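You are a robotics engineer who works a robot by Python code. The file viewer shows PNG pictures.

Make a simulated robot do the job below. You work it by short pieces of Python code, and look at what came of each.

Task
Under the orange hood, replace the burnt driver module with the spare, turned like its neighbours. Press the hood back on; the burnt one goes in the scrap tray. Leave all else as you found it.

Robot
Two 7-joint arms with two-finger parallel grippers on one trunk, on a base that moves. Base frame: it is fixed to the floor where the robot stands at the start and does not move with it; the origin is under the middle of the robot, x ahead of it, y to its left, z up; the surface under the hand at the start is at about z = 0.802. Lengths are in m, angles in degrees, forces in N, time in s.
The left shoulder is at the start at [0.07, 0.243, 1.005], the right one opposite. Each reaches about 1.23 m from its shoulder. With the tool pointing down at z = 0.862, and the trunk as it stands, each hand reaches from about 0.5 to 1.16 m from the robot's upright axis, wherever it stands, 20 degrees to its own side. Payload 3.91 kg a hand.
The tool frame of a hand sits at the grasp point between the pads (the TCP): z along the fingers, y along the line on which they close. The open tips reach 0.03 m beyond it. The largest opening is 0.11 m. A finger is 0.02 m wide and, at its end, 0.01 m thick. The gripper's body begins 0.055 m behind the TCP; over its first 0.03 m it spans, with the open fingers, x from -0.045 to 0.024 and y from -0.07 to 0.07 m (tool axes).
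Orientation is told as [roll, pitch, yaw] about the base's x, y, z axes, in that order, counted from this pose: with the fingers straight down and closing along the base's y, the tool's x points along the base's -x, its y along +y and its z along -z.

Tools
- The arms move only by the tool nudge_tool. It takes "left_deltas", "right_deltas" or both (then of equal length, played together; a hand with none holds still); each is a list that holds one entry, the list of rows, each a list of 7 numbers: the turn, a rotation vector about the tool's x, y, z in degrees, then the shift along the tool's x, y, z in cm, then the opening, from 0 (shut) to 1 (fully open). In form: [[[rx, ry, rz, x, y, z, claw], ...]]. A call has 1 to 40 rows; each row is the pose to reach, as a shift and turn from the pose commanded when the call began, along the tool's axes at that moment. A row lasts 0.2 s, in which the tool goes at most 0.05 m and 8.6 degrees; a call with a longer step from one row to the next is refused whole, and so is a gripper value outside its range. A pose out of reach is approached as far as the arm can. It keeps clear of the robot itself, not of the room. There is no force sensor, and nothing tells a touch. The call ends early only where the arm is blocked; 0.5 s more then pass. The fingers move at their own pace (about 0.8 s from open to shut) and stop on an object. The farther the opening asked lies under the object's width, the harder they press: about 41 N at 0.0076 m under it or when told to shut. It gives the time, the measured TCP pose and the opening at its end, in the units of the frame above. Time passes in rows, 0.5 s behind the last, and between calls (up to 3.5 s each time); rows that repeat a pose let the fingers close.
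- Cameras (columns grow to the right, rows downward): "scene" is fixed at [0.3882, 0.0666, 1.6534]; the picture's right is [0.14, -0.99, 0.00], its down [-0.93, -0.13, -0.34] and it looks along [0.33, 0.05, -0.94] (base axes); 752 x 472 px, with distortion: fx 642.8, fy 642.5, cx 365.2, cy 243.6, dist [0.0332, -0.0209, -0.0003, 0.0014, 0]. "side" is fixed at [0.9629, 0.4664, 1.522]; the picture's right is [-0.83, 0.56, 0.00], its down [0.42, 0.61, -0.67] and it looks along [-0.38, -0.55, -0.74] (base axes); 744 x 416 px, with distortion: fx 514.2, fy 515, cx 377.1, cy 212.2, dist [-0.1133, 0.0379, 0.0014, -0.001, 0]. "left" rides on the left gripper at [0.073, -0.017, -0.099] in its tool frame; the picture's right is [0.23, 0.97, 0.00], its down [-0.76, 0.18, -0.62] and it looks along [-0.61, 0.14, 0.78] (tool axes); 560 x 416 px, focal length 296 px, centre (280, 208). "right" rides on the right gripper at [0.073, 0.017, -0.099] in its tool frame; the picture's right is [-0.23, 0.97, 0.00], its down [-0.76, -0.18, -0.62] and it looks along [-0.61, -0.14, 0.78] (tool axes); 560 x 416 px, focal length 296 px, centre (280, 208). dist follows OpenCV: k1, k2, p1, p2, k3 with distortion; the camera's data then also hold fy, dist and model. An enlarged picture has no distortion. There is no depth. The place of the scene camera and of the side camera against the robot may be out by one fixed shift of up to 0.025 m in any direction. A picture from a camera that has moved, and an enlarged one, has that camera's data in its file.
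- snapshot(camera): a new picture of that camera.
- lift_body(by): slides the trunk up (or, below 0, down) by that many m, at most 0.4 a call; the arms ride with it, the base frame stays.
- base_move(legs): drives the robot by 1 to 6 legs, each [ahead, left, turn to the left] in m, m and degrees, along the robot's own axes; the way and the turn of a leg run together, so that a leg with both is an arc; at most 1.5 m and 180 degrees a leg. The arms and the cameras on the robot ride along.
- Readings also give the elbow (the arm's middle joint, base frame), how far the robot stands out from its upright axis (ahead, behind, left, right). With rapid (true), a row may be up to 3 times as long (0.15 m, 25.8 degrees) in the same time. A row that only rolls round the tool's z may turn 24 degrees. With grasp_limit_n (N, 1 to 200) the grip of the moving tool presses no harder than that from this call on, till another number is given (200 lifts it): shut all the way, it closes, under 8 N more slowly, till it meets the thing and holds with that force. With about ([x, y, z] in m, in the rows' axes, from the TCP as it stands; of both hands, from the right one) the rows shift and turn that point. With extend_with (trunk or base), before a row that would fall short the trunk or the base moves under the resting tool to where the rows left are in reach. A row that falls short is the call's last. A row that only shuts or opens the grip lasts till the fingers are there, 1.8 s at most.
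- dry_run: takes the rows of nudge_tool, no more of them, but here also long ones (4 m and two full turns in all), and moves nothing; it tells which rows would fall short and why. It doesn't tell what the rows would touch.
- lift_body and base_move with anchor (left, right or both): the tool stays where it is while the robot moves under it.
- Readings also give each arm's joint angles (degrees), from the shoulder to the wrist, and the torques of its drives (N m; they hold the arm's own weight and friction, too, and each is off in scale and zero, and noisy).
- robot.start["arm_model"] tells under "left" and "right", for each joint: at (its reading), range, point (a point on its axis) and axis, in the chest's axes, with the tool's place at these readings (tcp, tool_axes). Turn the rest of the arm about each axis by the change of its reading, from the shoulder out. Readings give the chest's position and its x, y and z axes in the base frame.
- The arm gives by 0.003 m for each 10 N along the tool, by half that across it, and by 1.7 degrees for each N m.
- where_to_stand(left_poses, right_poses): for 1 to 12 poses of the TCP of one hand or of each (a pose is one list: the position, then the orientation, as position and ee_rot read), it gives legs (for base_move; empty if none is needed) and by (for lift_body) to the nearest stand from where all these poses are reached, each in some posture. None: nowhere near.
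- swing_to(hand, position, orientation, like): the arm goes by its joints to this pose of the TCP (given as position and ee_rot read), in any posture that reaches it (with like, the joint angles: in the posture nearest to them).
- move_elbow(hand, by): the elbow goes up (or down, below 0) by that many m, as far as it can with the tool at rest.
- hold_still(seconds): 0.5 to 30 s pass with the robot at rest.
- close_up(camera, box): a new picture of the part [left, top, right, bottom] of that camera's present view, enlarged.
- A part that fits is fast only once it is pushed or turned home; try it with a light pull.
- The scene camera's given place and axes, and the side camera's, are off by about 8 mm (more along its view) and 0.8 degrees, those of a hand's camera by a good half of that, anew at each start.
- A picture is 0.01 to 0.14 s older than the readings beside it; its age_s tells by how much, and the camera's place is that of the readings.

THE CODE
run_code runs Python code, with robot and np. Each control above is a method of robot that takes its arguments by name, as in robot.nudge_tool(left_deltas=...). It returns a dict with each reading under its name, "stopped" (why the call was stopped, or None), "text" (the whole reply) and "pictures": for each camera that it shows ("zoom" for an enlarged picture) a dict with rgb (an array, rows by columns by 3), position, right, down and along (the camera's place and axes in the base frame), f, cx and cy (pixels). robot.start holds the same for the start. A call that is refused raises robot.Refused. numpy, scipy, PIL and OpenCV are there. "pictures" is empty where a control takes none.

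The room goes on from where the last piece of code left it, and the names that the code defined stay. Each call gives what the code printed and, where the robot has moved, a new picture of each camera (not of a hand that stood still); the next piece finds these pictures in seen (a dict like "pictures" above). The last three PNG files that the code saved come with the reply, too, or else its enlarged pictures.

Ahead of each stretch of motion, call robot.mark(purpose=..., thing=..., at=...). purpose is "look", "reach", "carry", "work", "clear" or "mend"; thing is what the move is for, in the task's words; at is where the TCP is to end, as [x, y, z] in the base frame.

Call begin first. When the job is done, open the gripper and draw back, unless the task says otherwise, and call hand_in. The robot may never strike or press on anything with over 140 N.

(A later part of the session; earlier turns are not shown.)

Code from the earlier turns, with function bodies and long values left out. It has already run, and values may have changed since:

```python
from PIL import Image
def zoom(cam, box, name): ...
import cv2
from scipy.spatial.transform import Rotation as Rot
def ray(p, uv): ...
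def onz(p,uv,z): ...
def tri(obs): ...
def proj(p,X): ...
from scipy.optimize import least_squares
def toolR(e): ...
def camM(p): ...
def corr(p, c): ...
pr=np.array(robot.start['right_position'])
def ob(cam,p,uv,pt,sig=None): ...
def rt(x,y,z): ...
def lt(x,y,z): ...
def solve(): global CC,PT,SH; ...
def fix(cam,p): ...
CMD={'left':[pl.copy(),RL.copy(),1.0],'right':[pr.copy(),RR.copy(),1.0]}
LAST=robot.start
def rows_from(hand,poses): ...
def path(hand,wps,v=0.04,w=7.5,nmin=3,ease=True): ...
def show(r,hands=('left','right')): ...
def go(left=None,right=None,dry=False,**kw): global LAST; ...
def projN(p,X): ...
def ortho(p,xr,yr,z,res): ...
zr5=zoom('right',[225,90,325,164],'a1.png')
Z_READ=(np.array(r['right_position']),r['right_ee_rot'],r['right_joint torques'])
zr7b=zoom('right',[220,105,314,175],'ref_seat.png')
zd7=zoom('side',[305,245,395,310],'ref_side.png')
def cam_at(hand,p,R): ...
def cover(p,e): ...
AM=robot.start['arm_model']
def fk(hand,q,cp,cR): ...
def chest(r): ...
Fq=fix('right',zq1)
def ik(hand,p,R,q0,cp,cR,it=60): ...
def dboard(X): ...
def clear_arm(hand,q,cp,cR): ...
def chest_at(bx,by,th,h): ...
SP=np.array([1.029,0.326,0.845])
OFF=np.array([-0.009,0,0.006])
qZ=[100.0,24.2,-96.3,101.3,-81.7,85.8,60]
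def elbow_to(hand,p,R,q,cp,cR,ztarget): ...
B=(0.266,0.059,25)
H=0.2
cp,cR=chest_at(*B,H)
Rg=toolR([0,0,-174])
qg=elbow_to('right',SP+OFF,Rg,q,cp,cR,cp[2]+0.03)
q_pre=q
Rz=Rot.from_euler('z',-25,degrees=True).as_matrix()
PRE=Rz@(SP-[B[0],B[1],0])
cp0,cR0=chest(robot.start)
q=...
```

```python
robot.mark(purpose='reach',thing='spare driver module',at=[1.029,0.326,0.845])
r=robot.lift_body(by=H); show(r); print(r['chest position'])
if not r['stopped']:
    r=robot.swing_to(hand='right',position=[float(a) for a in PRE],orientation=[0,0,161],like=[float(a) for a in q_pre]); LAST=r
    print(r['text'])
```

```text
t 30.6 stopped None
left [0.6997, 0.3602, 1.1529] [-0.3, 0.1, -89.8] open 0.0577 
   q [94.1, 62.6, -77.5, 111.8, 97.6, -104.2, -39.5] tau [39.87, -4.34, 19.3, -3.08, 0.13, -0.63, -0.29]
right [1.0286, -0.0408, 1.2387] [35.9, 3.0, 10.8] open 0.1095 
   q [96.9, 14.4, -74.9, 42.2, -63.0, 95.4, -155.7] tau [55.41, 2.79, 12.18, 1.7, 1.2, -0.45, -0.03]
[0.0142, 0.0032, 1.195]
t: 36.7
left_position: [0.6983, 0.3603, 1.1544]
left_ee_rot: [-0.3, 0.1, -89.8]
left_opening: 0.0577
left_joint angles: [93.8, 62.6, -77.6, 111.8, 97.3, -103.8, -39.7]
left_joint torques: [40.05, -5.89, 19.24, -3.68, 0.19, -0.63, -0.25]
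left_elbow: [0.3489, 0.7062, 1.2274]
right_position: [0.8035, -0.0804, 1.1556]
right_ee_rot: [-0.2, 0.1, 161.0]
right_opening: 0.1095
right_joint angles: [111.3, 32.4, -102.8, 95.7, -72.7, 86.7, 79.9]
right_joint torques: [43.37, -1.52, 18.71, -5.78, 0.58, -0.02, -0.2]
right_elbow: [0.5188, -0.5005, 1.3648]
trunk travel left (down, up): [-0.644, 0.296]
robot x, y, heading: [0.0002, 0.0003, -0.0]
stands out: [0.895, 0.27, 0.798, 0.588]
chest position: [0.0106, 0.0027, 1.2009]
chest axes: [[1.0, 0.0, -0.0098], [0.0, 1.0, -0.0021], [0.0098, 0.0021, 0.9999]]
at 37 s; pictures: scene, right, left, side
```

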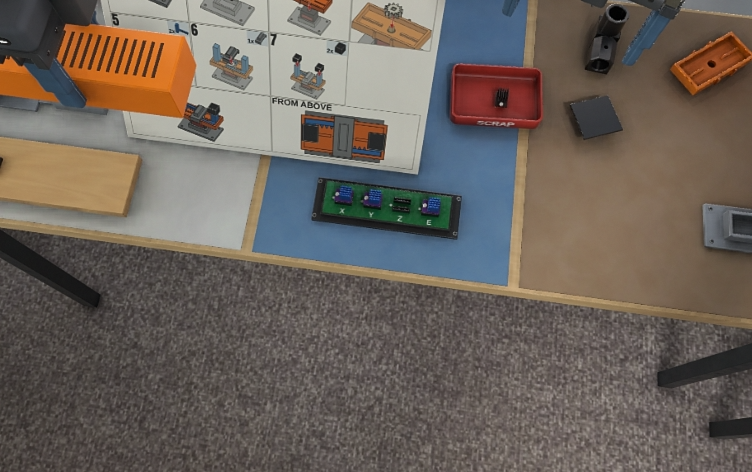

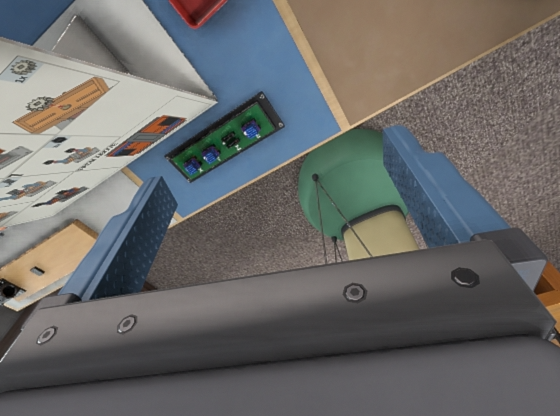

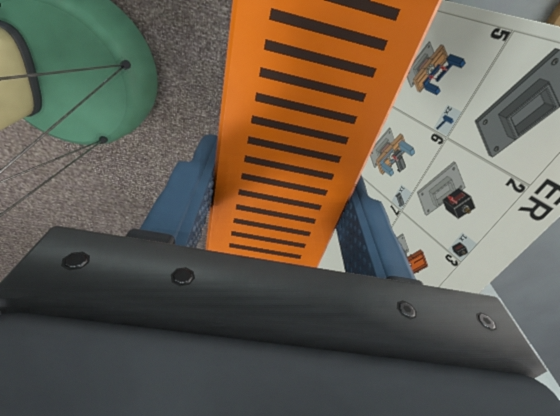

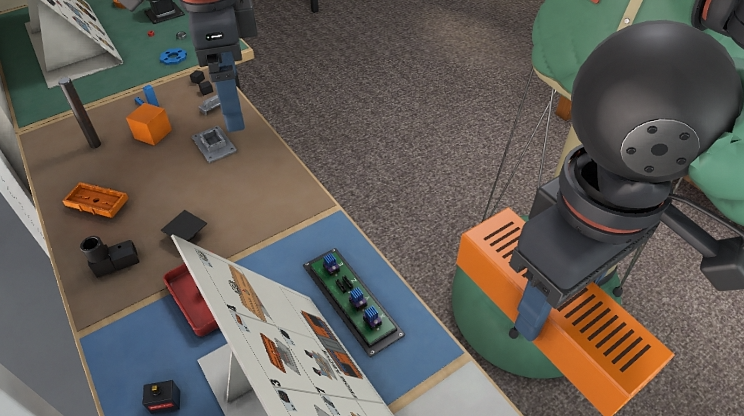

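```python
FL=fix('left',seen['left']); FR=fix('right',seen['right']); FD=fix('side',seen['side'])
def plane(p,a,b):
    o,d1=ray(p,a); o,d2=ray(p,b); n=np.cross(d1,d2); return n/np.linalg.norm(n),o
n,o=plane(FD,(173,236),(290,414))
for uv in [(558,210),(485,290)]:
    c,d=ray(FL,uv); print(c+d*((o-c)@n)/(d@n))
print(proj(FL,[0.943,0.3,1.063]),proj(FL,[0.943,0.4,1.063]),proj(FR,[0.943,0.035,1.063]))
print(onz(FR,(300,190),0.15),onz(FR,(300,190),0.22))
```

```text
[0.9243 0.3439 1.0703]
[0.9303 0.2449 1.0729]
[531.1872 246.1723] [637.4666 146.9401] [-35.9953  22.7672]
[0.1713 0.2074 0.15  ] [0.2154 0.1863 0.22  ]
at 37 s; pictures: none, as the robot has not moved
```

```python
r=robot.base_move(legs=[[0.275,0,25]]); LAST=r
print(r['text'])
```

```text
t: 40.2
left_position: [0.77, 0.6686, 1.1536]
left_ee_rot: [-0.3, -0.1, -66.2]
left_opening: 0.0577
left_joint angles: [93.8, 62.7, -77.6, 112.0, 97.4, -103.8, -39.6]
left_joint torques: [39.57, -4.37, 18.04, -3.81, 0.1, -0.64, -0.28]
left_elbow: [0.3089, 0.8445, 1.228]
right_position: [1.0424, 0.3089, 1.1543]
right_ee_rot: [-0.3, 0.0, -175.1]
right_opening: 0.1095
right_joint angles: [111.3, 32.5, -102.8, 95.9, -72.7, 86.7, 79.8]
right_joint torques: [42.96, -1.86, 18.27, -4.94, 0.6, 0.1, -0.16]
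right_elbow: [0.9481, -0.196, 1.3664]
trunk travel left (down, up): [-0.646, 0.294]
robot x, y, heading: [0.2755, 0.0579, 23.7]
stands out: [0.895, 0.27, 0.798, 0.589]
chest position: [0.2858, 0.065, 1.2002]
chest axes: [[0.9153, 0.4026, -0.0109], [-0.4027, 0.9153, -0.0023], [0.0091, 0.0065, 0.9999]]
at 40 s; pictures: scene, right, left, side
```

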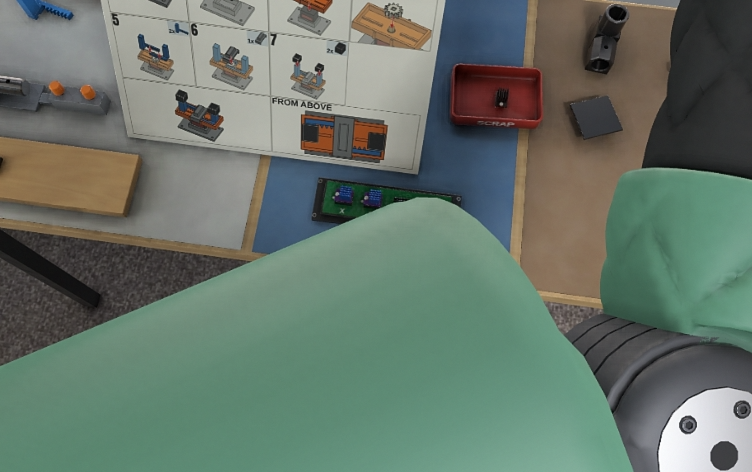

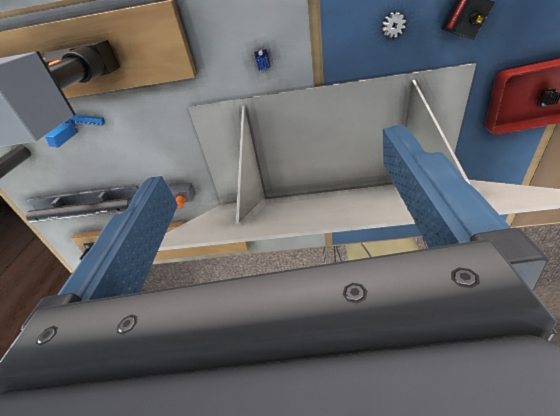

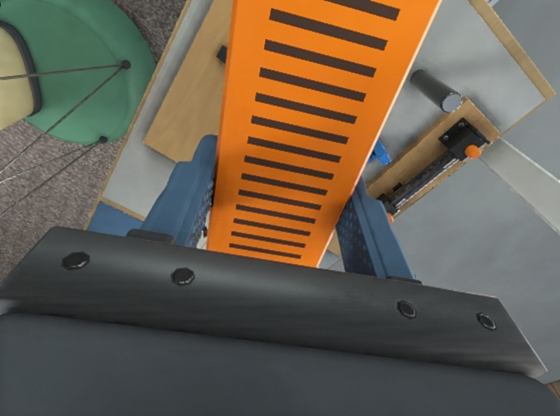

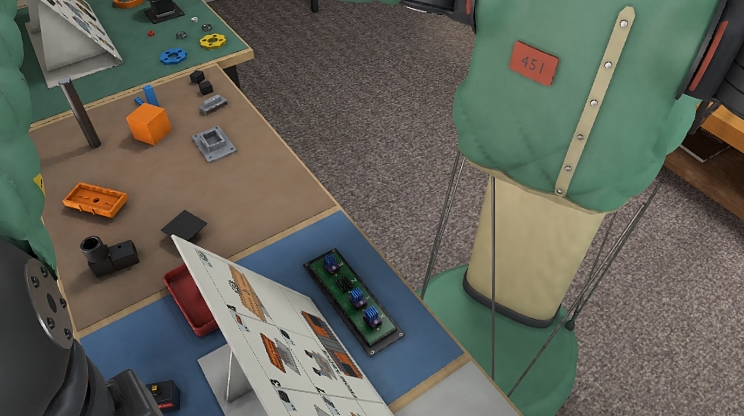

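```python
def sync(r,hands=('left','right')):
    for h in hands: CMD[h]=[np.array(r[h+'_position']),toolR(r[h+'_ee_rot']),CMD[h][2]]
sync(LAST)
R_top=seen['right']; FR=fix('right',R_top)
zq4=zoom('right',[238,42,284,76],'a1.png')
zq5=zoom('right',[150,80,350,260],'a2.png')
for n,uv in [('base1',(476,64)),('base2',(188,107)),('tri1',(414,80)),('tri2',(244,105)),('gear',(393,24)),('woodc',(194,78))]: print(n,onz(FR,uv,0.803))
o,d=ray(FR,(238,223)); print('tri top',o+d*(0.373-o[1])/d[1])
n,o=plane(FD,(173,236),(290,414))
for uv in [(160,248),(300,234),(540,210)]:
    c,d=ray(FR,uv); print('top edge',c+d*((o-c)@n)/(d@n))
```

```text
base1 [0.9832 0.0371 0.803 ]
base2 [0.98   0.4569 0.803 ]
tri1 [0.9732 0.1199 0.803 ]
tri2 [0.9713 0.3712 0.803 ]
gear [1.0481 0.1566 0.803 ]
woodc [1.0194 0.4344 0.803 ]
tri top [0.9033 0.373  0.9984]
top edge [0.9151 0.4482 1.0395]
top edge [0.9246 0.3019 1.0491]
top edge [0.9375 0.1022 1.0621]
at 40 s; pictures: a1.png, a2.png
```

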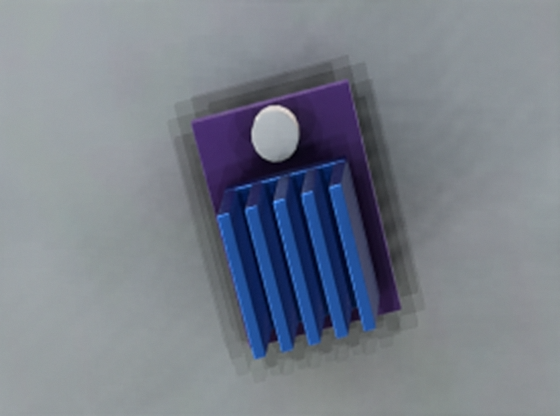

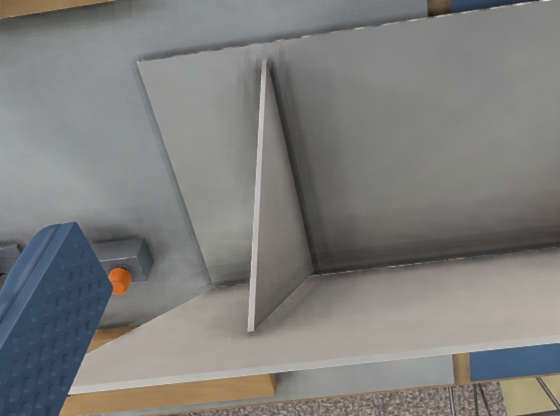

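```python
for uv in [(160,248),(300,234),(540,210)]:
    c,d=ray(FR,uv); t=(0.792+(c[2]-0.806)*0.577-c[0])/(d[0]-0.577*d[2]); print('top edge',c+d*t)
F4=fix('right',zq4)
hs=[onz(F4,uv,0.828) for uv in [(217,214),(342,183),(375,329),(255,360)]]
pc=[onz(F4,uv,0.8125) for uv in [(192,122),(348,81),(401,308)]]
print(np.array(hs),np.mean(hs,0)); print(np.array(pc))
print('pot',tri([(F4,(275,136)),(Fq,(251,292))]))
a=pc[1]-pc[2]; b=pc[0]-pc[1]; print(np.degrees(np.arctan2(a[1],a[0])),np.degrees(np.arctan2(b[1],b[0]))-90)
a=hs[0]-hs[3]+hs[1]-hs[2]; print(np.degrees(np.arctan2(a[1],a[0])))
cp,cR=chest(LAST); q=LAST['right_joint angles']; OFFb=np.array(fk('right',q,cp,cR)[0])-LAST['right_position']; print(OFFb)
for z in (1.1,1.05,1.0,0.95,0.9,0.87,0.845):
    q,ok=ik('right',np.array([1.029,0.326,z])+OFFb,Rg,q,cp,cR); print(z,ok,np.round(q),clear_arm('right',q,cp,cR))
```

```text
top edge [0.9448 0.4255 1.0708]
top edge [0.9443 0.301  1.0699]
top edge [0.9434 0.1085 1.0684]
[[1.036  0.3387 0.828 ]
 [1.0371 0.3248 0.828 ]
 [1.0222 0.3236 0.828 ]
 [1.0209 0.3373 0.828 ]] [1.0291 0.3311 0.828 ]
[[1.0424 0.3413 0.8125]
 [1.0441 0.3236 0.8125]
 [1.0205 0.3215 0.8125]]
pot (array([1.0404, 0.3323, 0.8118]), [0.0008, 0.0008])
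5.177792561348474 5.238273091821867
4.856871940237989
[-0.0069 -0.0059  0.008 ]
1.1 True [ 108.   31. -104.   97.  -75.   84.   81.] (np.float64(0.1957374166645624), array([ 0.9694, -0.171 ,  1.3377]), np.float64(6.372863944191638))
1.05 True [ 106.   31. -106.   98.  -78.   81.   82.] (np.float64(0.14953905576351856), array([ 0.9752, -0.1684,  1.315 ]), np.float64(9.340620300261135))
1.0 True [ 103.   31. -108.   98.  -80.   78.   82.] (np.float64(0.10572161091573691), array([ 0.9803, -0.1642,  1.2917]), np.float64(12.247059799735087))
0.95 True [ 100.   30. -109.   98.  -83.   75.   83.] (np.float64(0.06701610111760727), array([ 0.9844, -0.1586,  1.2675]), np.float64(15.093442552351274))
0.9 True [  97.   30. -111.   97.  -86.   72.   83.] (np.float64(0.04033436310277713), array([ 0.9876, -0.1517,  1.2425]), np.float64(17.881306300239846))
0.87 True [  95.   29. -112.   96.  -87.   70.   83.] (np.float64(0.035222940527797994), array([ 0.9889, -0.147 ,  1.227 ]), np.float64(19.5249712026378))
0.845 True [  94.   29. -112.   95.  -88.   69.   84.] (np.float64(0.038501150115930596), array([ 0.9896, -0.1427,  1.2138]), np.float64(20.879192264815543))
at 40 s; pictures: none, as the robot has not moved
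```

```python
pa=path('right',[([1.036,0.326,1.0],[0,0,-174.8],0.06),([1.030,0.331,0.885],[0,0,-174.8],0.034)],v=0.035)
d=go(right=pa,dry=True)
if 'every row is in reach' in d['text']:
    r=go(right=pa); print(r['right_elbow'], clear_arm('right',r['right_joint angles'],*chest(r)))
    zq6=zoom('right',[220,85,314,155],'a1.png')
```

```text
10 rows; every row is in reach
t 43.2 stopped None
right [1.0312, 0.3302, 0.8882] [0.0, 0.2, -174.7] open 0.0337 
   q [95.5, 29.0, -110.3, 95.7, -87.4, 71.6, 84.0] tau [46.3, 2.38, 18.65, -1.94, 0.53, -0.11, -0.05]
[0.9758, -0.1482, 1.2397] (np.float64(0.0385357021204174), array([ 0.9871, -0.1456,  1.2316]), np.float64(18.026860689280046))
at 43 s; pictures: scene, right, side, a1.png
```

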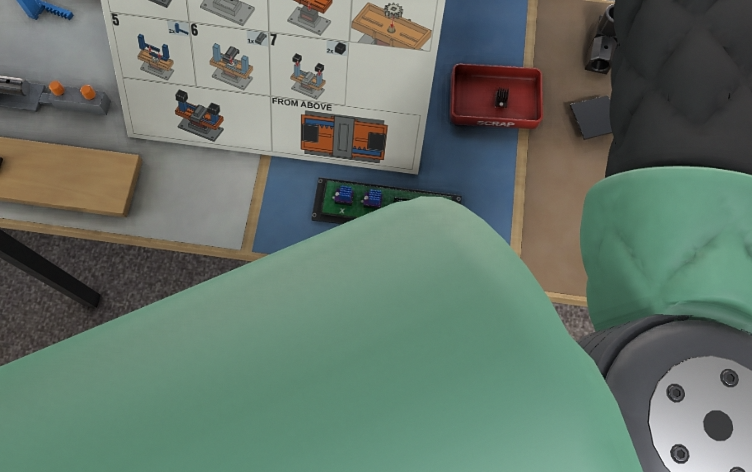

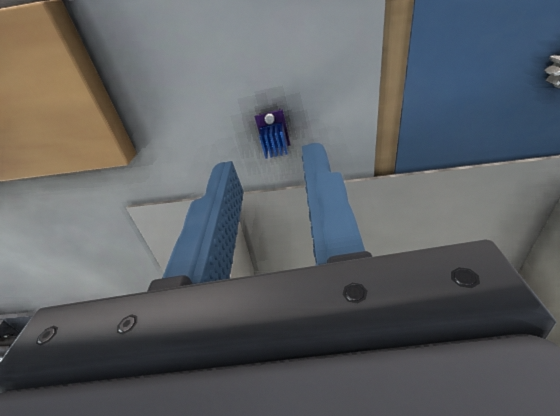

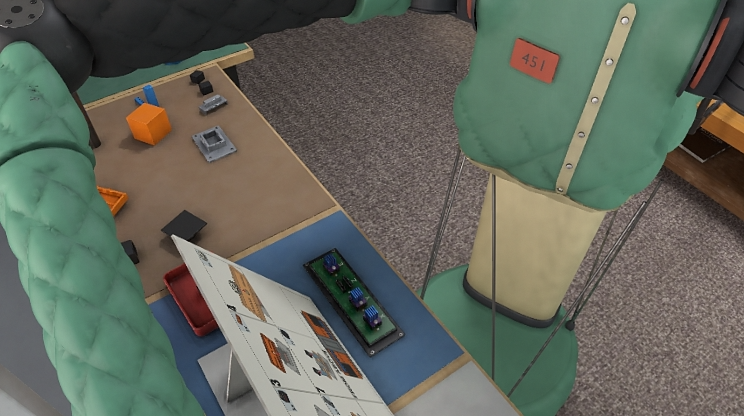

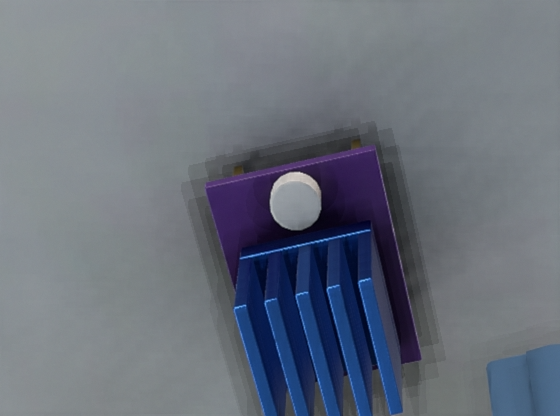

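```python
zq7=zoom('right',[235,105,315,164],'a1.png')
```

```text
at 43 s; pictures: a1.png
```

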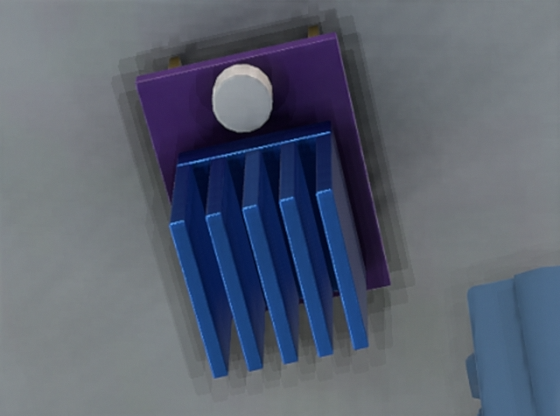

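```python
MOD={'hl+':(.0075,.0069,0),'hr+':(.0075,-.0069,0),'hl-':(-.0075,.0069,0),'hr-':(-.0075,-.0069,0),
     'pl+':(.0144,.009,-.0154),'pr+':(.0144,-.009,-.0154),'pl-':(-.0096,.009,-.0154),'pr-':(-.0096,-.009,-.0154),'pot':(.0114,0,-.0124)}
def fitmod(obs,x0,zprior=None,full=False):
    def f(x):
        Rm=Rot.from_euler('xyz',[x[4],x[5],x[3]] if full else [0,0,x[3]],degrees=True).as_matrix(); r=[]
        for p,pts,sig in obs:
            for n,uv in pts.items(): r+=list((proj(p,x[:3]+Rm@np.array(MOD[n]))-uv)/sig)
        if zprior: r.append((x[2]-zprior[0])/zprior[1])
        return np.array(r)
    s=least_squares(f,np.array(list(x0)+([0,0] if full else []),float),x_scale=[.001]*3+[1]*(3 if full else 1))
    return s.x,np.sqrt((s.fun**2).mean())
o7={'hl+':(171,223),'hr+':(331,189),'hl-':(215,379),'hr-':(369,347),'pl+':(138,82),'pr+':(338,38),'pr-':(390,286),'pot':(243,104)}
o4={'hl+':(217,214),'hr+':(342,183),'hr-':(375,329),'hl-':(255,360),'pl+':(192,122),'pr+':(348,81),'pr-':(401,308),'pot':(275,136)}
print('near only',fitmod([(fix('right',zq7),o7,1.5)],[1.029,0.331,0.828,5]))
print('both',fitmod([(fix('right',zq7),o7,1.5),(F4,o4,6)],[1.029,0.331,0.828,5]))
print('near z',fitmod([(fix('right',zq7),o7,1.5)],[1.029,0.331,0.828,5],(0.827,0.0005)))
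o5={'pot':(253,163),'hl+':(192,263),'hr+':(329,235),'hl-':(231,394),'hr-':(361,368),'pl+':(164,143),'pr+':(334,104),'pr-':(378,313)}
print('Z from above',fitmod([(fix('right',zr5),o5,1.5)],[0.7348,0.049,0.843,90]))
oref={'pot':(265,257),'pl+':(152,237),'pr+':(364,189)}
print('Z ref',fitmod([(fix('right',zr7b),oref,1.5)],[0.7348,0.049,0.843,90],(0.843,0.0005)),Z_READ[:2])
```

```text
near only (array([1.0288, 0.329 , 0.8242, 4.9803]), np.float64(0.5047387006465598))
both (array([1.0285, 0.3291, 0.8236, 4.9905]), np.float64(1.8855328550369916))
near z (array([1.0295, 0.3289, 0.8259, 4.9708]), np.float64(0.9814874981783694))
Z from above (array([ 0.7347,  0.0488,  0.8426, 89.9585]), np.float64(0.4470044233177745))
Z ref (array([ 0.7353,  0.0486,  0.8425, 90.9909]), np.float64(1.4578325864107142)) (array([0.7358, 0.0481, 0.8592]), [-0.3, 0.1, -90.0])
at 43 s; pictures: none, as the robot has not moved
```

```python
p0=CMD['right'][0]
ps=path('right',[(p0+[-0.0018,-0.001,-0.022],[0,0,-175.05],0.031),(p0+[-0.002,-0.001,-0.0453],None,0.027)],v=0.016)
r=go(right=ps)
zq8=zoom('right',[220,105,314,175],'a1.png')
```

```text
t 44.7 stopped None
right [1.0301, 0.3291, 0.8402] [0.3, -0.1, -175.0] open 0.0276 
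   q [93.9, 28.0, -113.0, 94.6, -88.6, 68.6, 84.5] tau [47.12, 2.59, 20.14, -0.1, 0.64, -0.18, -0.07]
at 45 s; pictures: scene, right, side, a1.png
```

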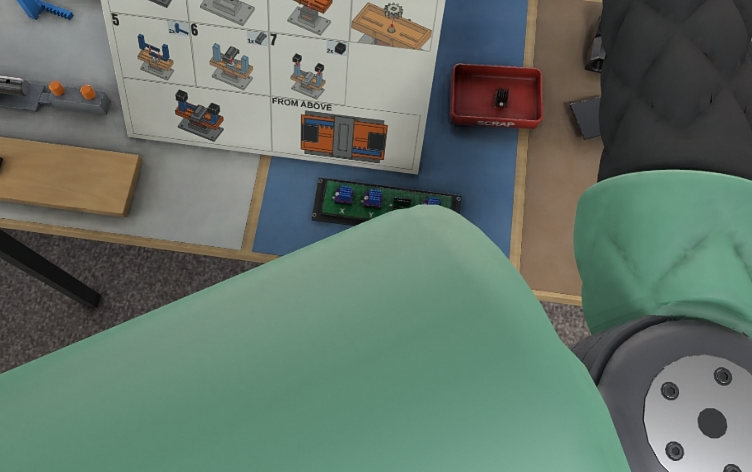

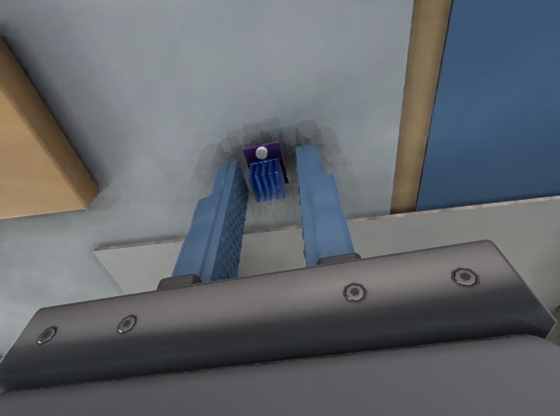

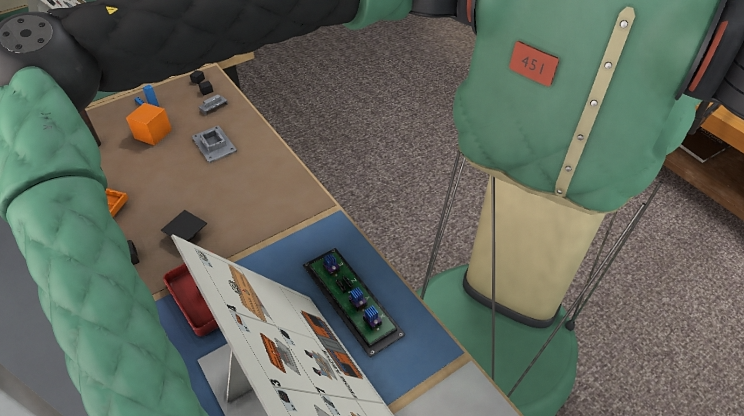

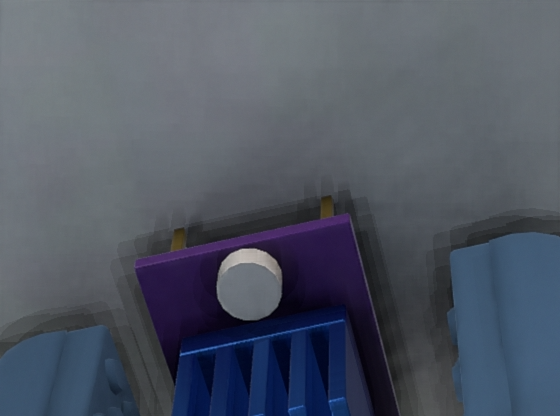

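```python
zq9=zoom('right',[222,135,316,205],'a1.png')
```

```text
at 45 s; pictures: a1.png
```

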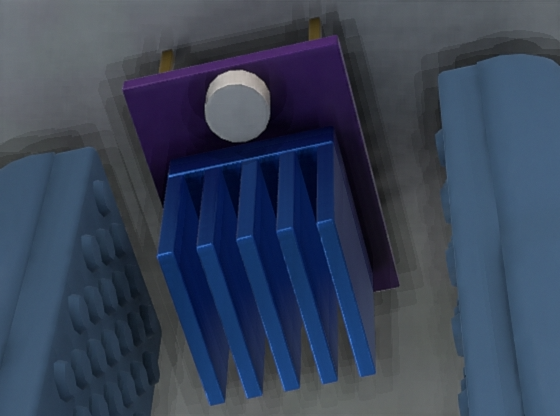

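```python
o9={'hl+':(158,256),'hr+':(333,221),'hl-':(210,405),'hr-':(376,375),'pl+':(124,90),'pr+':(338,42),'pr-':(399,286),'pot':(237,113)}
x,e=fitmod([(fix('right',zq9),o9,1.5)],[1.029,0.331,0.828,5]); print(x,e)
print(fitmod([(fix('right',zq9),o9,1.5),(fix('right',zq7),o7,3)],[1.029,0.331,0.828,5]))
pt=np.array(LAST['right_position']); Rt=toolR(LAST['right_ee_rot'])
print('in tool',Rt.T@(x[:3]-pt),'ref',toolR(Z_READ[1]).T@(np.array([0.7353,0.0486,0.8425])-Z_READ[0]))
dp=x[:3]-(pt+Rt@np.array([0.0005,0,0.0165])); print(dp)
```

```text
[1.0281 0.33   0.8245 5.2379] 0.7195982221590614
(array([1.0291, 0.3296, 0.8261, 5.1703]), np.float64(2.0827296860809676))
in tool [-0.0019 -0.0011  0.0157] ref [ 0.0005 -0.0004  0.0167]
[-0.0025  0.0009  0.0008]
at 45 s; pictures: none, as the robot has not moved
```

```python
p0,R,_=CMD['right']
p1=p0+[-0.0018,0.0005,0.0012]
r=go(right=[(p1,R,0.2),(p1,R,0.0)])
zq10=zoom('right',[220,105,314,175],'a1.png')
```

```text
t 45.3 stopped None
right [1.0277, 0.33, 0.8414] [0.3, -0.2, -175.0] open 0.0164 
   q [94.0, 27.9, -112.9, 94.7, -88.5, 68.7, 84.7] tau [46.98, 1.4, 18.41, -1.72, 0.61, -0.22, -0.18]
at 45 s; pictures: scene, right, side, a1.png
```

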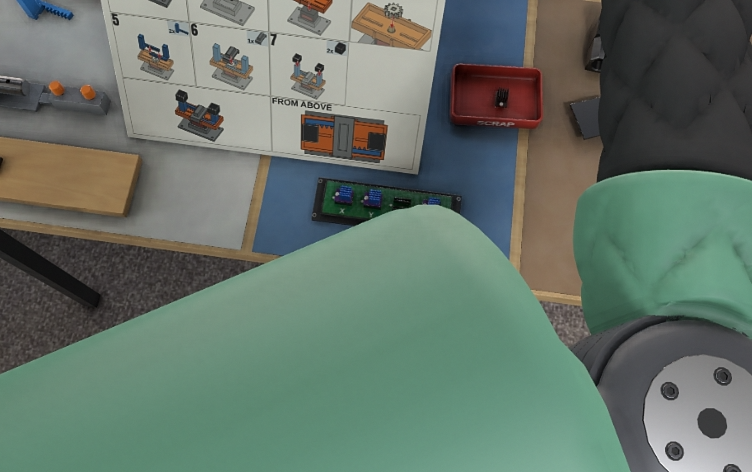

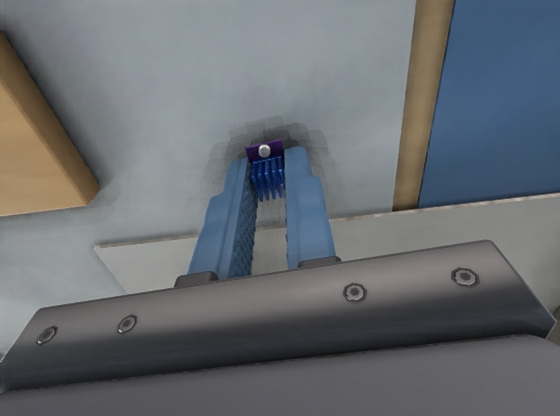

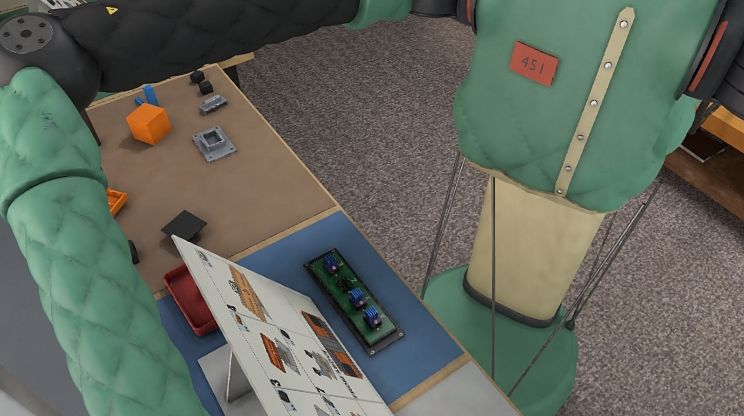

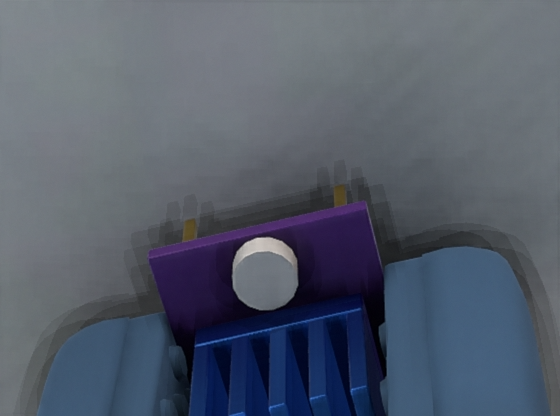

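```python
zq11=zoom('right',[222,135,316,205],'a1.png')
r=robot.snapshot(camera='right'); print({k:v for k,v in r.items() if k!='pictures'})
```

```text
{'stopped': None, 'text': 'taken', 'taken': ''}
at 45 s; pictures: a1.png
```

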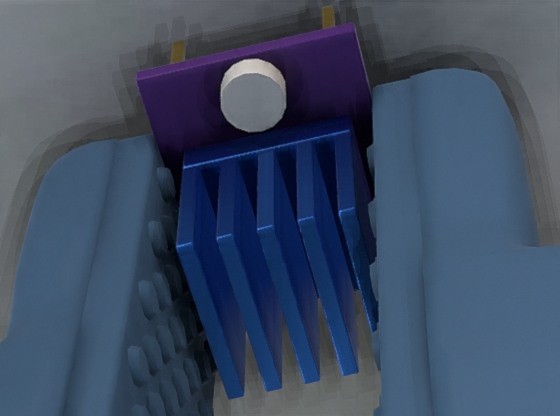

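```python
o11={'hl+':(176,246),'hr+':(356,208),'hl-':(227,400),'pl+':(138,79),'pr+':(356,32),'pot':(254,102)}
for full in (False,True):
    x,e=fitmod([(fix('right',zq11),o11,1.5)],[1.029,0.331,0.828,5],full=full); print(x,e)
    pt=np.array(LAST['right_position']); Rt=toolR(LAST['right_ee_rot']); print('in tool',Rt.T@(x[:3]-pt))
print(zq9['position'],zq11['position'])
a=np.hstack([zq9['rgb'],zq11['rgb']]); Image.fromarray(a).save('a1.png')
Image.fromarray(np.hstack([zr7b['rgb'],zq10['rgb']])).save('a2.png')
```

```text
[1.0285 0.3294 0.8272 5.345 ] 1.1754795338092492
in tool [0.0008 0.0006 0.0142]
[1.0285 0.3293 0.8271 4.4066 1.5981 0.3555] 0.762018488733045
in tool [0.0008 0.0007 0.0143]
[1.1039 0.3182 0.9395] [1.1028 0.3195 0.9407]
at 45 s; pictures: a1.png, a2.png
```

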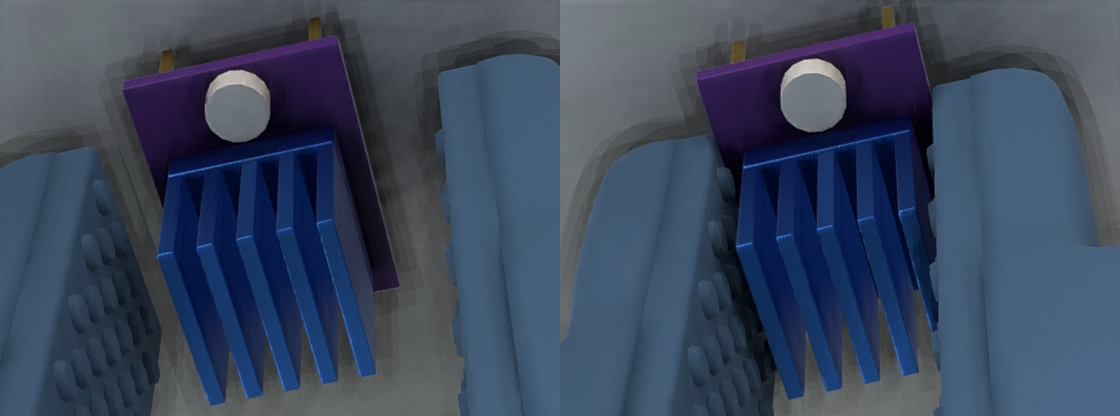

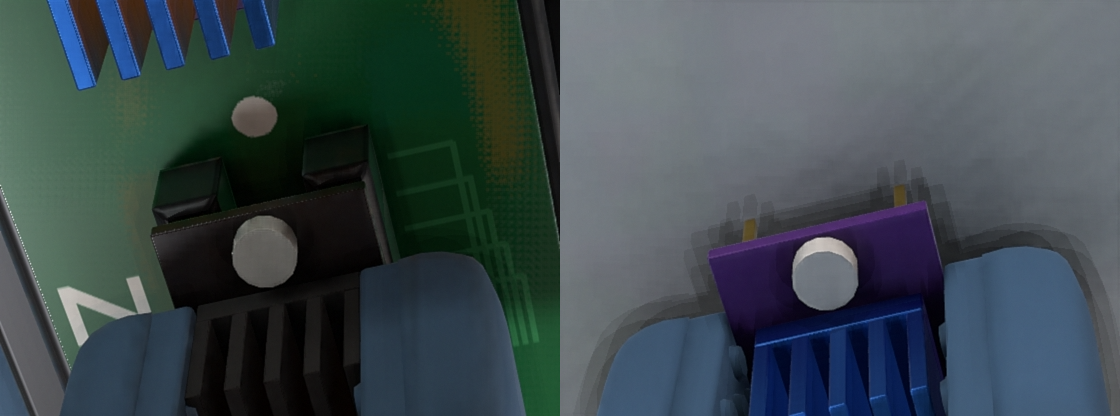

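```python
robot.mark(purpose='mend',thing='spare driver module',at=[1.028,0.33,0.844])
p0,R,_=CMD['right']
p1=p0+[0,0,0.003]
r=go(right=[(p0,R,0.21),(p0+[0,0,0.002],R,0.21),(p1,R,0.21),(p1,R,0.0)])
zq12=zoom('right',[220,105,314,175],'a1.png')
Image.fromarray(np.hstack([zr7b['rgb'],zq12['rgb']])).save('a1.png')
```

```text
t 47.2 stopped None
right [1.0284, 0.3281, 0.8445] [0.0, -0.1, -175.1] open 0.0129 
   q [94.1, 28.2, -112.7, 94.9, -88.4, 68.7, 84.6] tau [46.39, 2.2, 18.85, -1.85, 0.57, -0.22, -0.22]
at 47 s; pictures: scene, right, side, a1.png
```

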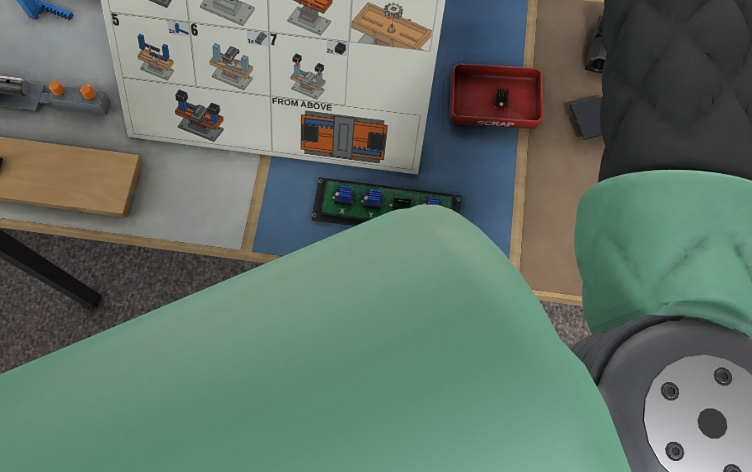

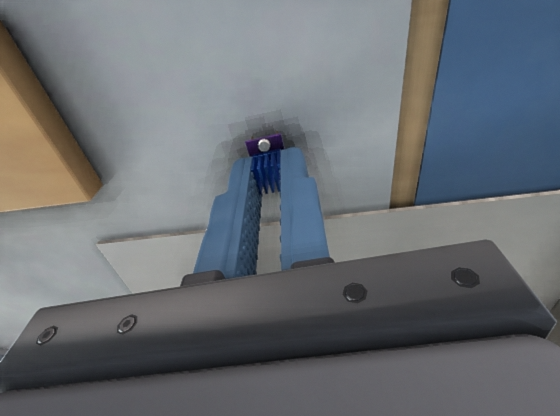

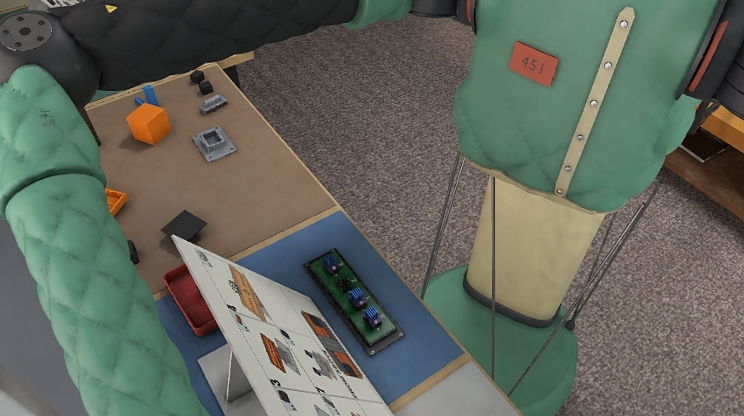

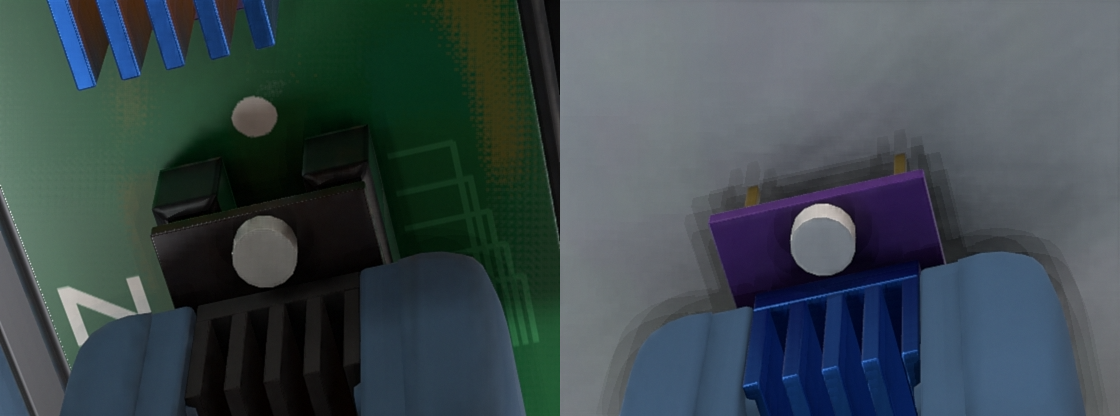

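```python
robot.mark(purpose='carry',thing='spare driver module',at=[0.7355,0.048,0.88])
p0,R,_=CMD['right']
pa=path('right',[([p0[0]+0.004,p0[1],0.92],None,None),([1.04,0.315,1.16],None,None)],v=0.04)
d=go(right=pa,dry=True)
if 'every row is in reach' in d['text']:
    r=go(right=pa)
    zq13=zoom('right',[220,105,314,175],'a1.png')
    if not r['stopped'] and r['right_position'][2]>1.15 and abs(r['right_opening']-0.0129)<0.001:
        x,y,th=r['robot x, y, heading']; t=np.radians(-th)
        dloc=Rot.from_euler('z',-th,degrees=True).as_matrix()[:2,:2]@np.array([-x,-y])
        V=np.array([[np.sin(t),-(1-np.cos(t))],[1-np.cos(t),np.sin(t)]])/t
        leg=np.linalg.solve(V,dloc); print(leg)
        r=robot.base_move(legs=[[float(leg[0]),float(leg[1]),-th]]); LAST=r; print(r['text'])
```

```text
10 rows; every row is in reach
t 49.6 stopped None
right [1.0405, 0.3176, 1.1618] [0.0, -0.1, -175.1] open 0.0129 
   q [111.4, 31.5, -102.1, 94.7, -72.3, 87.6, 79.7] tau [42.25, -2.95, 18.31, -5.69, 0.48, -0.08, -0.15]
[-0.2832  0.    ]
t: 52.2
left_position: [0.6933, 0.3597, 1.1535]
left_ee_rot: [-0.4, 0.0, -89.9]
left_opening: 0.0577
left_joint angles: [94.1, 62.6, -78.0, 111.7, 97.5, -103.7, -39.7]
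left_joint torques: [39.0, -5.4, 18.74, -3.48, 0.16, -0.65, -0.32]
left_elbow: [0.3435, 0.7057, 1.2289]
right_position: [0.8007, -0.072, 1.1636]
right_ee_rot: [0.1, -0.1, 161.2]
right_opening: 0.0129
right_joint angles: [111.3, 31.4, -102.1, 94.6, -72.3, 87.6, 79.7]
right_joint torques: [43.18, -1.54, 20.05, -5.19, 0.42, 0.09, -0.09]
right_elbow: [0.5126, -0.4942, 1.3685]
trunk travel left (down, up): [-0.645, 0.295]
robot x, y, heading: [-0.0076, -0.0002, -0.4]
stands out: [0.897, 0.27, 0.797, 0.579]
chest position: [0.0052, 0.0009, 1.1994]
chest axes: [[1.0, 0.0007, -0.0094], [-0.0007, 1.0, -0.002], [0.0094, 0.002, 1.0]]
at 52 s; pictures: scene, right, left, side, a1.png
```

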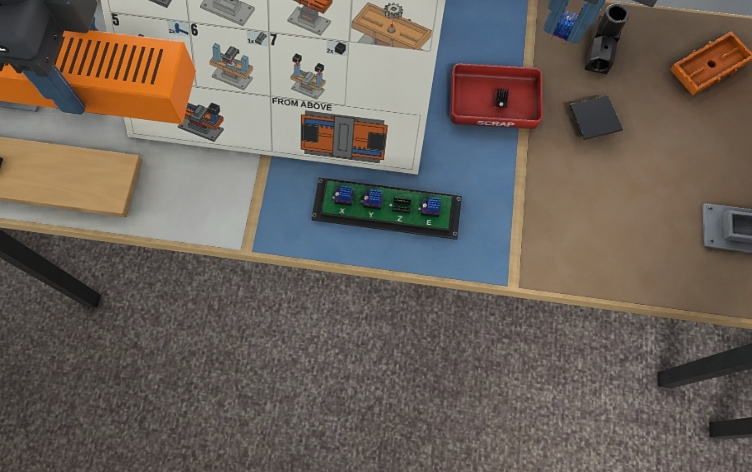

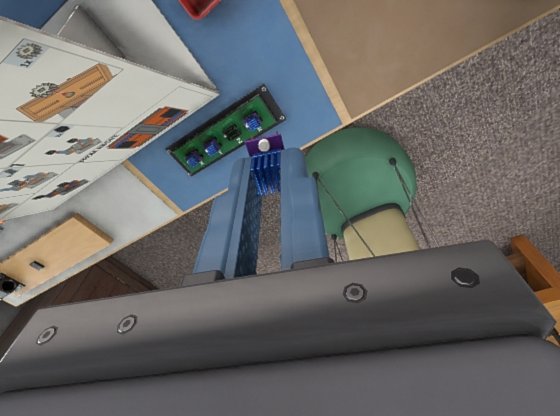

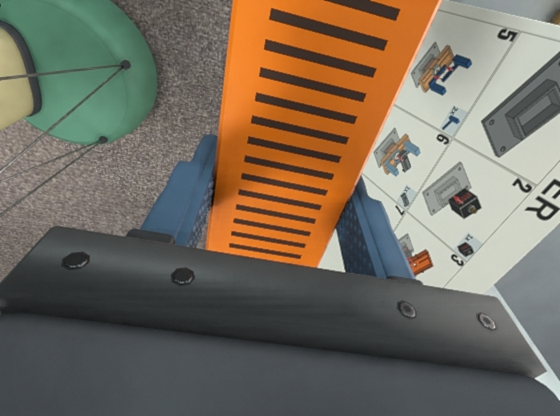

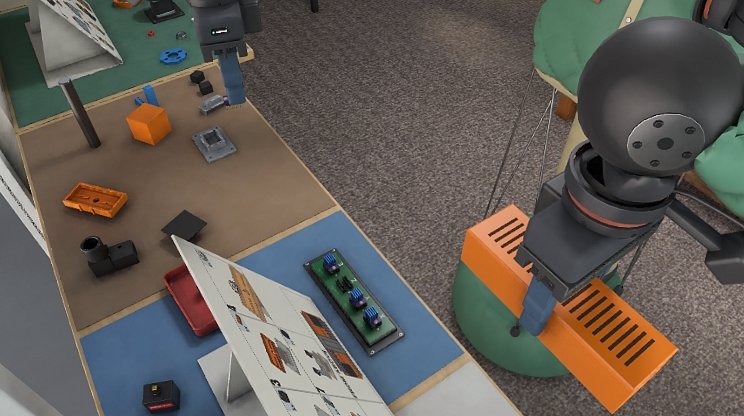

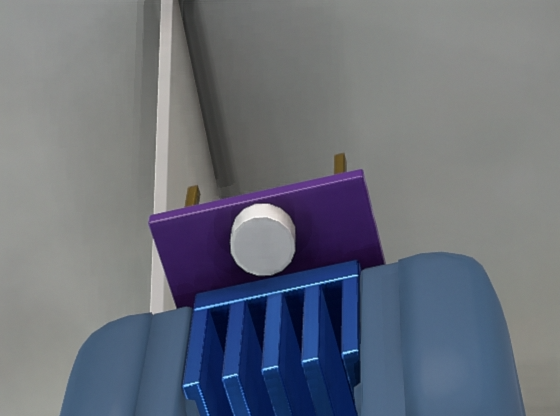

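```python
r=robot.lift_body(by=-H); LAST=r; show(r); sync(r)
pa=path('right',[([0.752,0.005,0.935],[0,0,-135],None),([0.7365,0.046,0.905],[0,0,-93],None),([0.7358,0.048,0.876],[0,0,-90],None)])
d=go(right=pa,dry=True)
if 'every row is in reach' in d['text'] and not r['stopped']:
    r=go(right=pa)
    zi1=zoom('right',[220,90,314,160],'a1.png')
    zi1d=zoom('side',[305,245,395,310],'a2.png')
```

```text
t 55.2 stopped None
left [0.6927, 0.3584, 0.9537] [-0.4, 0.0, -89.9] open 0.0577 
   q [94.0, 62.6, -77.9, 111.6, 97.3, -103.8, -39.8] tau [38.24, -5.14, 18.49, -4.3, -0.03, -0.49, -0.32]
right [0.7992, -0.0717, 0.9628] [0.0, -0.1, 161.2] open 0.0129 
   q [111.2, 31.4, -102.1, 94.6, -72.4, 87.6, 79.7] tau [44.52, -1.4, 18.69, -5.34, 0.48, -0.35, -0.05]
17 rows; every row is in reach
t 59.1 stopped None
right [0.7373, 0.049, 0.8747] [0.2, 0.1, -89.9] open 0.0129 
   q [101.4, 23.9, -96.0, 100.2, -80.7, 86.5, -14.6] tau [43.93, 2.53, 18.4, -2.83, 0.48, -0.24, -0.17]
at 59 s; pictures: scene, right, left, side, a1.png, a2.png
```

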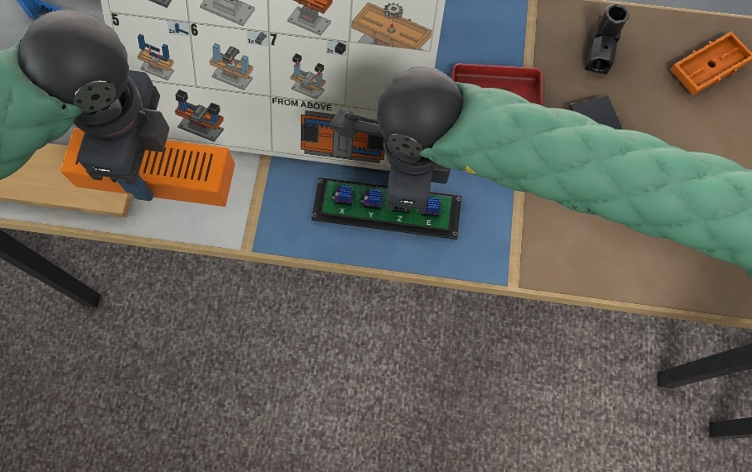

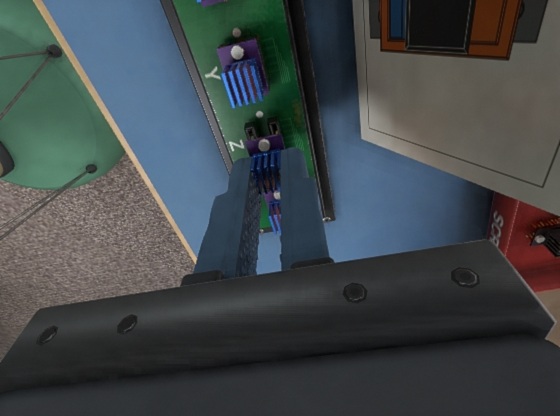

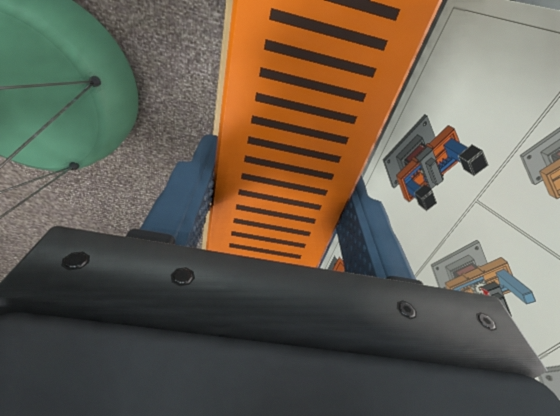

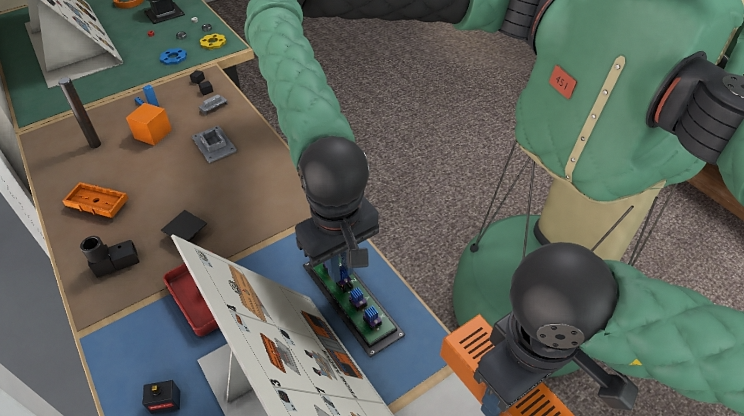

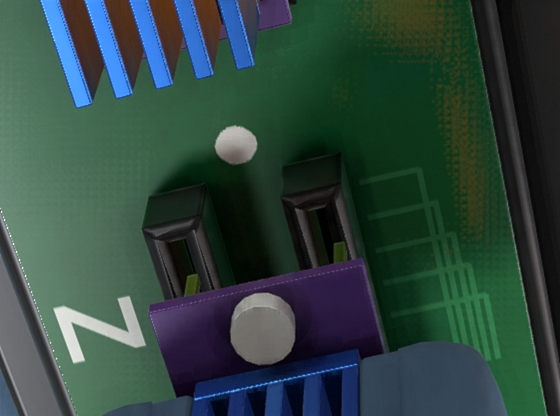

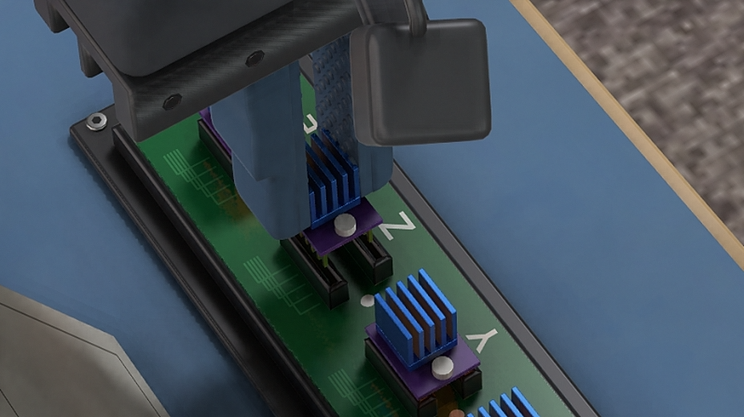

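```python
def blob(p,uv,rad,thr=None):
    im=p['rgb'].astype(float); u,v=int(uv[0]),int(uv[1])
    w=im[max(0,v-rad):v+rad,max(0,u-rad):u+rad]; g=w.min(2)
    t=thr or (np.percentile(g,10)+g[rad,rad])/2
    n,lab=cv2.connectedComponents((g>t).astype(np.uint8)); m=lab==lab[rad,rad]
    ys,xs=np.nonzero(m); return np.array([xs.mean()+u-rad,ys.mean()+v-rad])
# static points as the reference picture saw them
Fref=fix('right',zr7b)
stat={'dot':((255,117),0.8156),'Ya':((77,90),0.843),'Yb':((275,45),0.843),'sa':((153,209),0.8255),'sb':((370,162),0.8255)}
stat['dot']=(blob(zr7b,(255,117),35),0.8156)
SX={k:onz(Fref,uv,z) for k,(uv,z) in stat.items()}
potref=onz(Fref,blob(zr7b,(265,252),50),0.8295); print(SX,potref)
dref=blob(zd7,(353,252),16)
def offset(ph,pd,pts,potuv,poduv):
    F=fix('right',ph)
    def f(t):
        q=dict(F); q['position']=F['position']+t
        return np.concatenate([proj(q,SX[k])-uv for k,uv in pts.items()]+[t/0.002])
    s=least_squares(f,np.zeros(3),x_scale=1e-3); q=dict(F); q['position']=F['position']+s.x
    print('cam corr',s.x*1000,'res',s.fun[:-3])
    D=fix('side',pd); sh=proj(D,potref)-dref
    X,e=tri([(q,blob(ph,potuv,50)),(D,blob(pd,poduv,16)+sh)])
    print('pot minus seated (mm)',(X-potref)*1000,e)
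    return X-potref,q
off,qc=offset(zi1,zi1d,{'dot':blob(zi1,(236,145),35),'Ya':(76,108),'Yb':(254,66),'sa':(142,228),'sb':(343,188)},(263,328),(345,224))
# yaw: spare's board edge against the seated one
a=onz(qc,(362,264),0.8275+off[2])-onz(qc,(150,311),0.8275+off[2]); b=onz(Fref,(364,189),0.8275)-onz(Fref,(152,237),0.8275)
print(np.degrees(np.arctan2(a[1],a[0])),np.degrees(np.arctan2(b[1],b[0])),np.linalg.norm(a),np.linalg.norm(b))
print(CMD['right'][0])
```

```text
{'dot': array([0.735 , 0.0663, 0.8156]), 'Ya': array([0.7282, 0.0814, 0.843 ]), 'Yb': array([0.742 , 0.0814, 0.843 ]), 'sa': array([0.7265, 0.0643, 0.8255]), 'sb': array([0.7447, 0.0644, 0.8255])} [0.7351 0.0606 0.8295]
cam corr [ 0.9453  0.5579 -1.0578] res [-0.2267  1.5651 -0.8204  0.2589  0.7074  0.2866  0.8584  1.2853 -0.4922 -3.4213]
pot minus seated (mm) [ 2.5106  1.2392 15.4671] [0.0, 0.0]
0.4444642874029424 0.8884888191423465 0.017523808431725248 0.017713780004014888
[0.7358 0.048  0.876 ]
at 59 s; pictures: none, as the robot has not moved
```

```python
p0,R,_=CMD['right']
r=go(right=[(p0+[-0.0016,-0.0008,-0.002],R,0),(p0+[-0.0025,-0.0012,-0.004],R,0),(p0+[-0.0025,-0.0012,-0.005],R,0)])
zi2=zoom('right',[220,90,314,160],'a1.png')
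zi2d=zoom('side',[305,245,395,310],'a2.png')
```

```text
t 60.0 stopped None
right [0.7337, 0.045, 0.8699] [0.2, 0.0, -89.9] open 0.0129 
   q [101.2, 24.2, -96.2, 100.7, -81.0, 86.3, -14.3] tau [43.79, 2.45, 20.29, -2.92, 0.42, -0.15, -0.22]
at 60 s; pictures: scene, right, side, a1.png, a2.png
```

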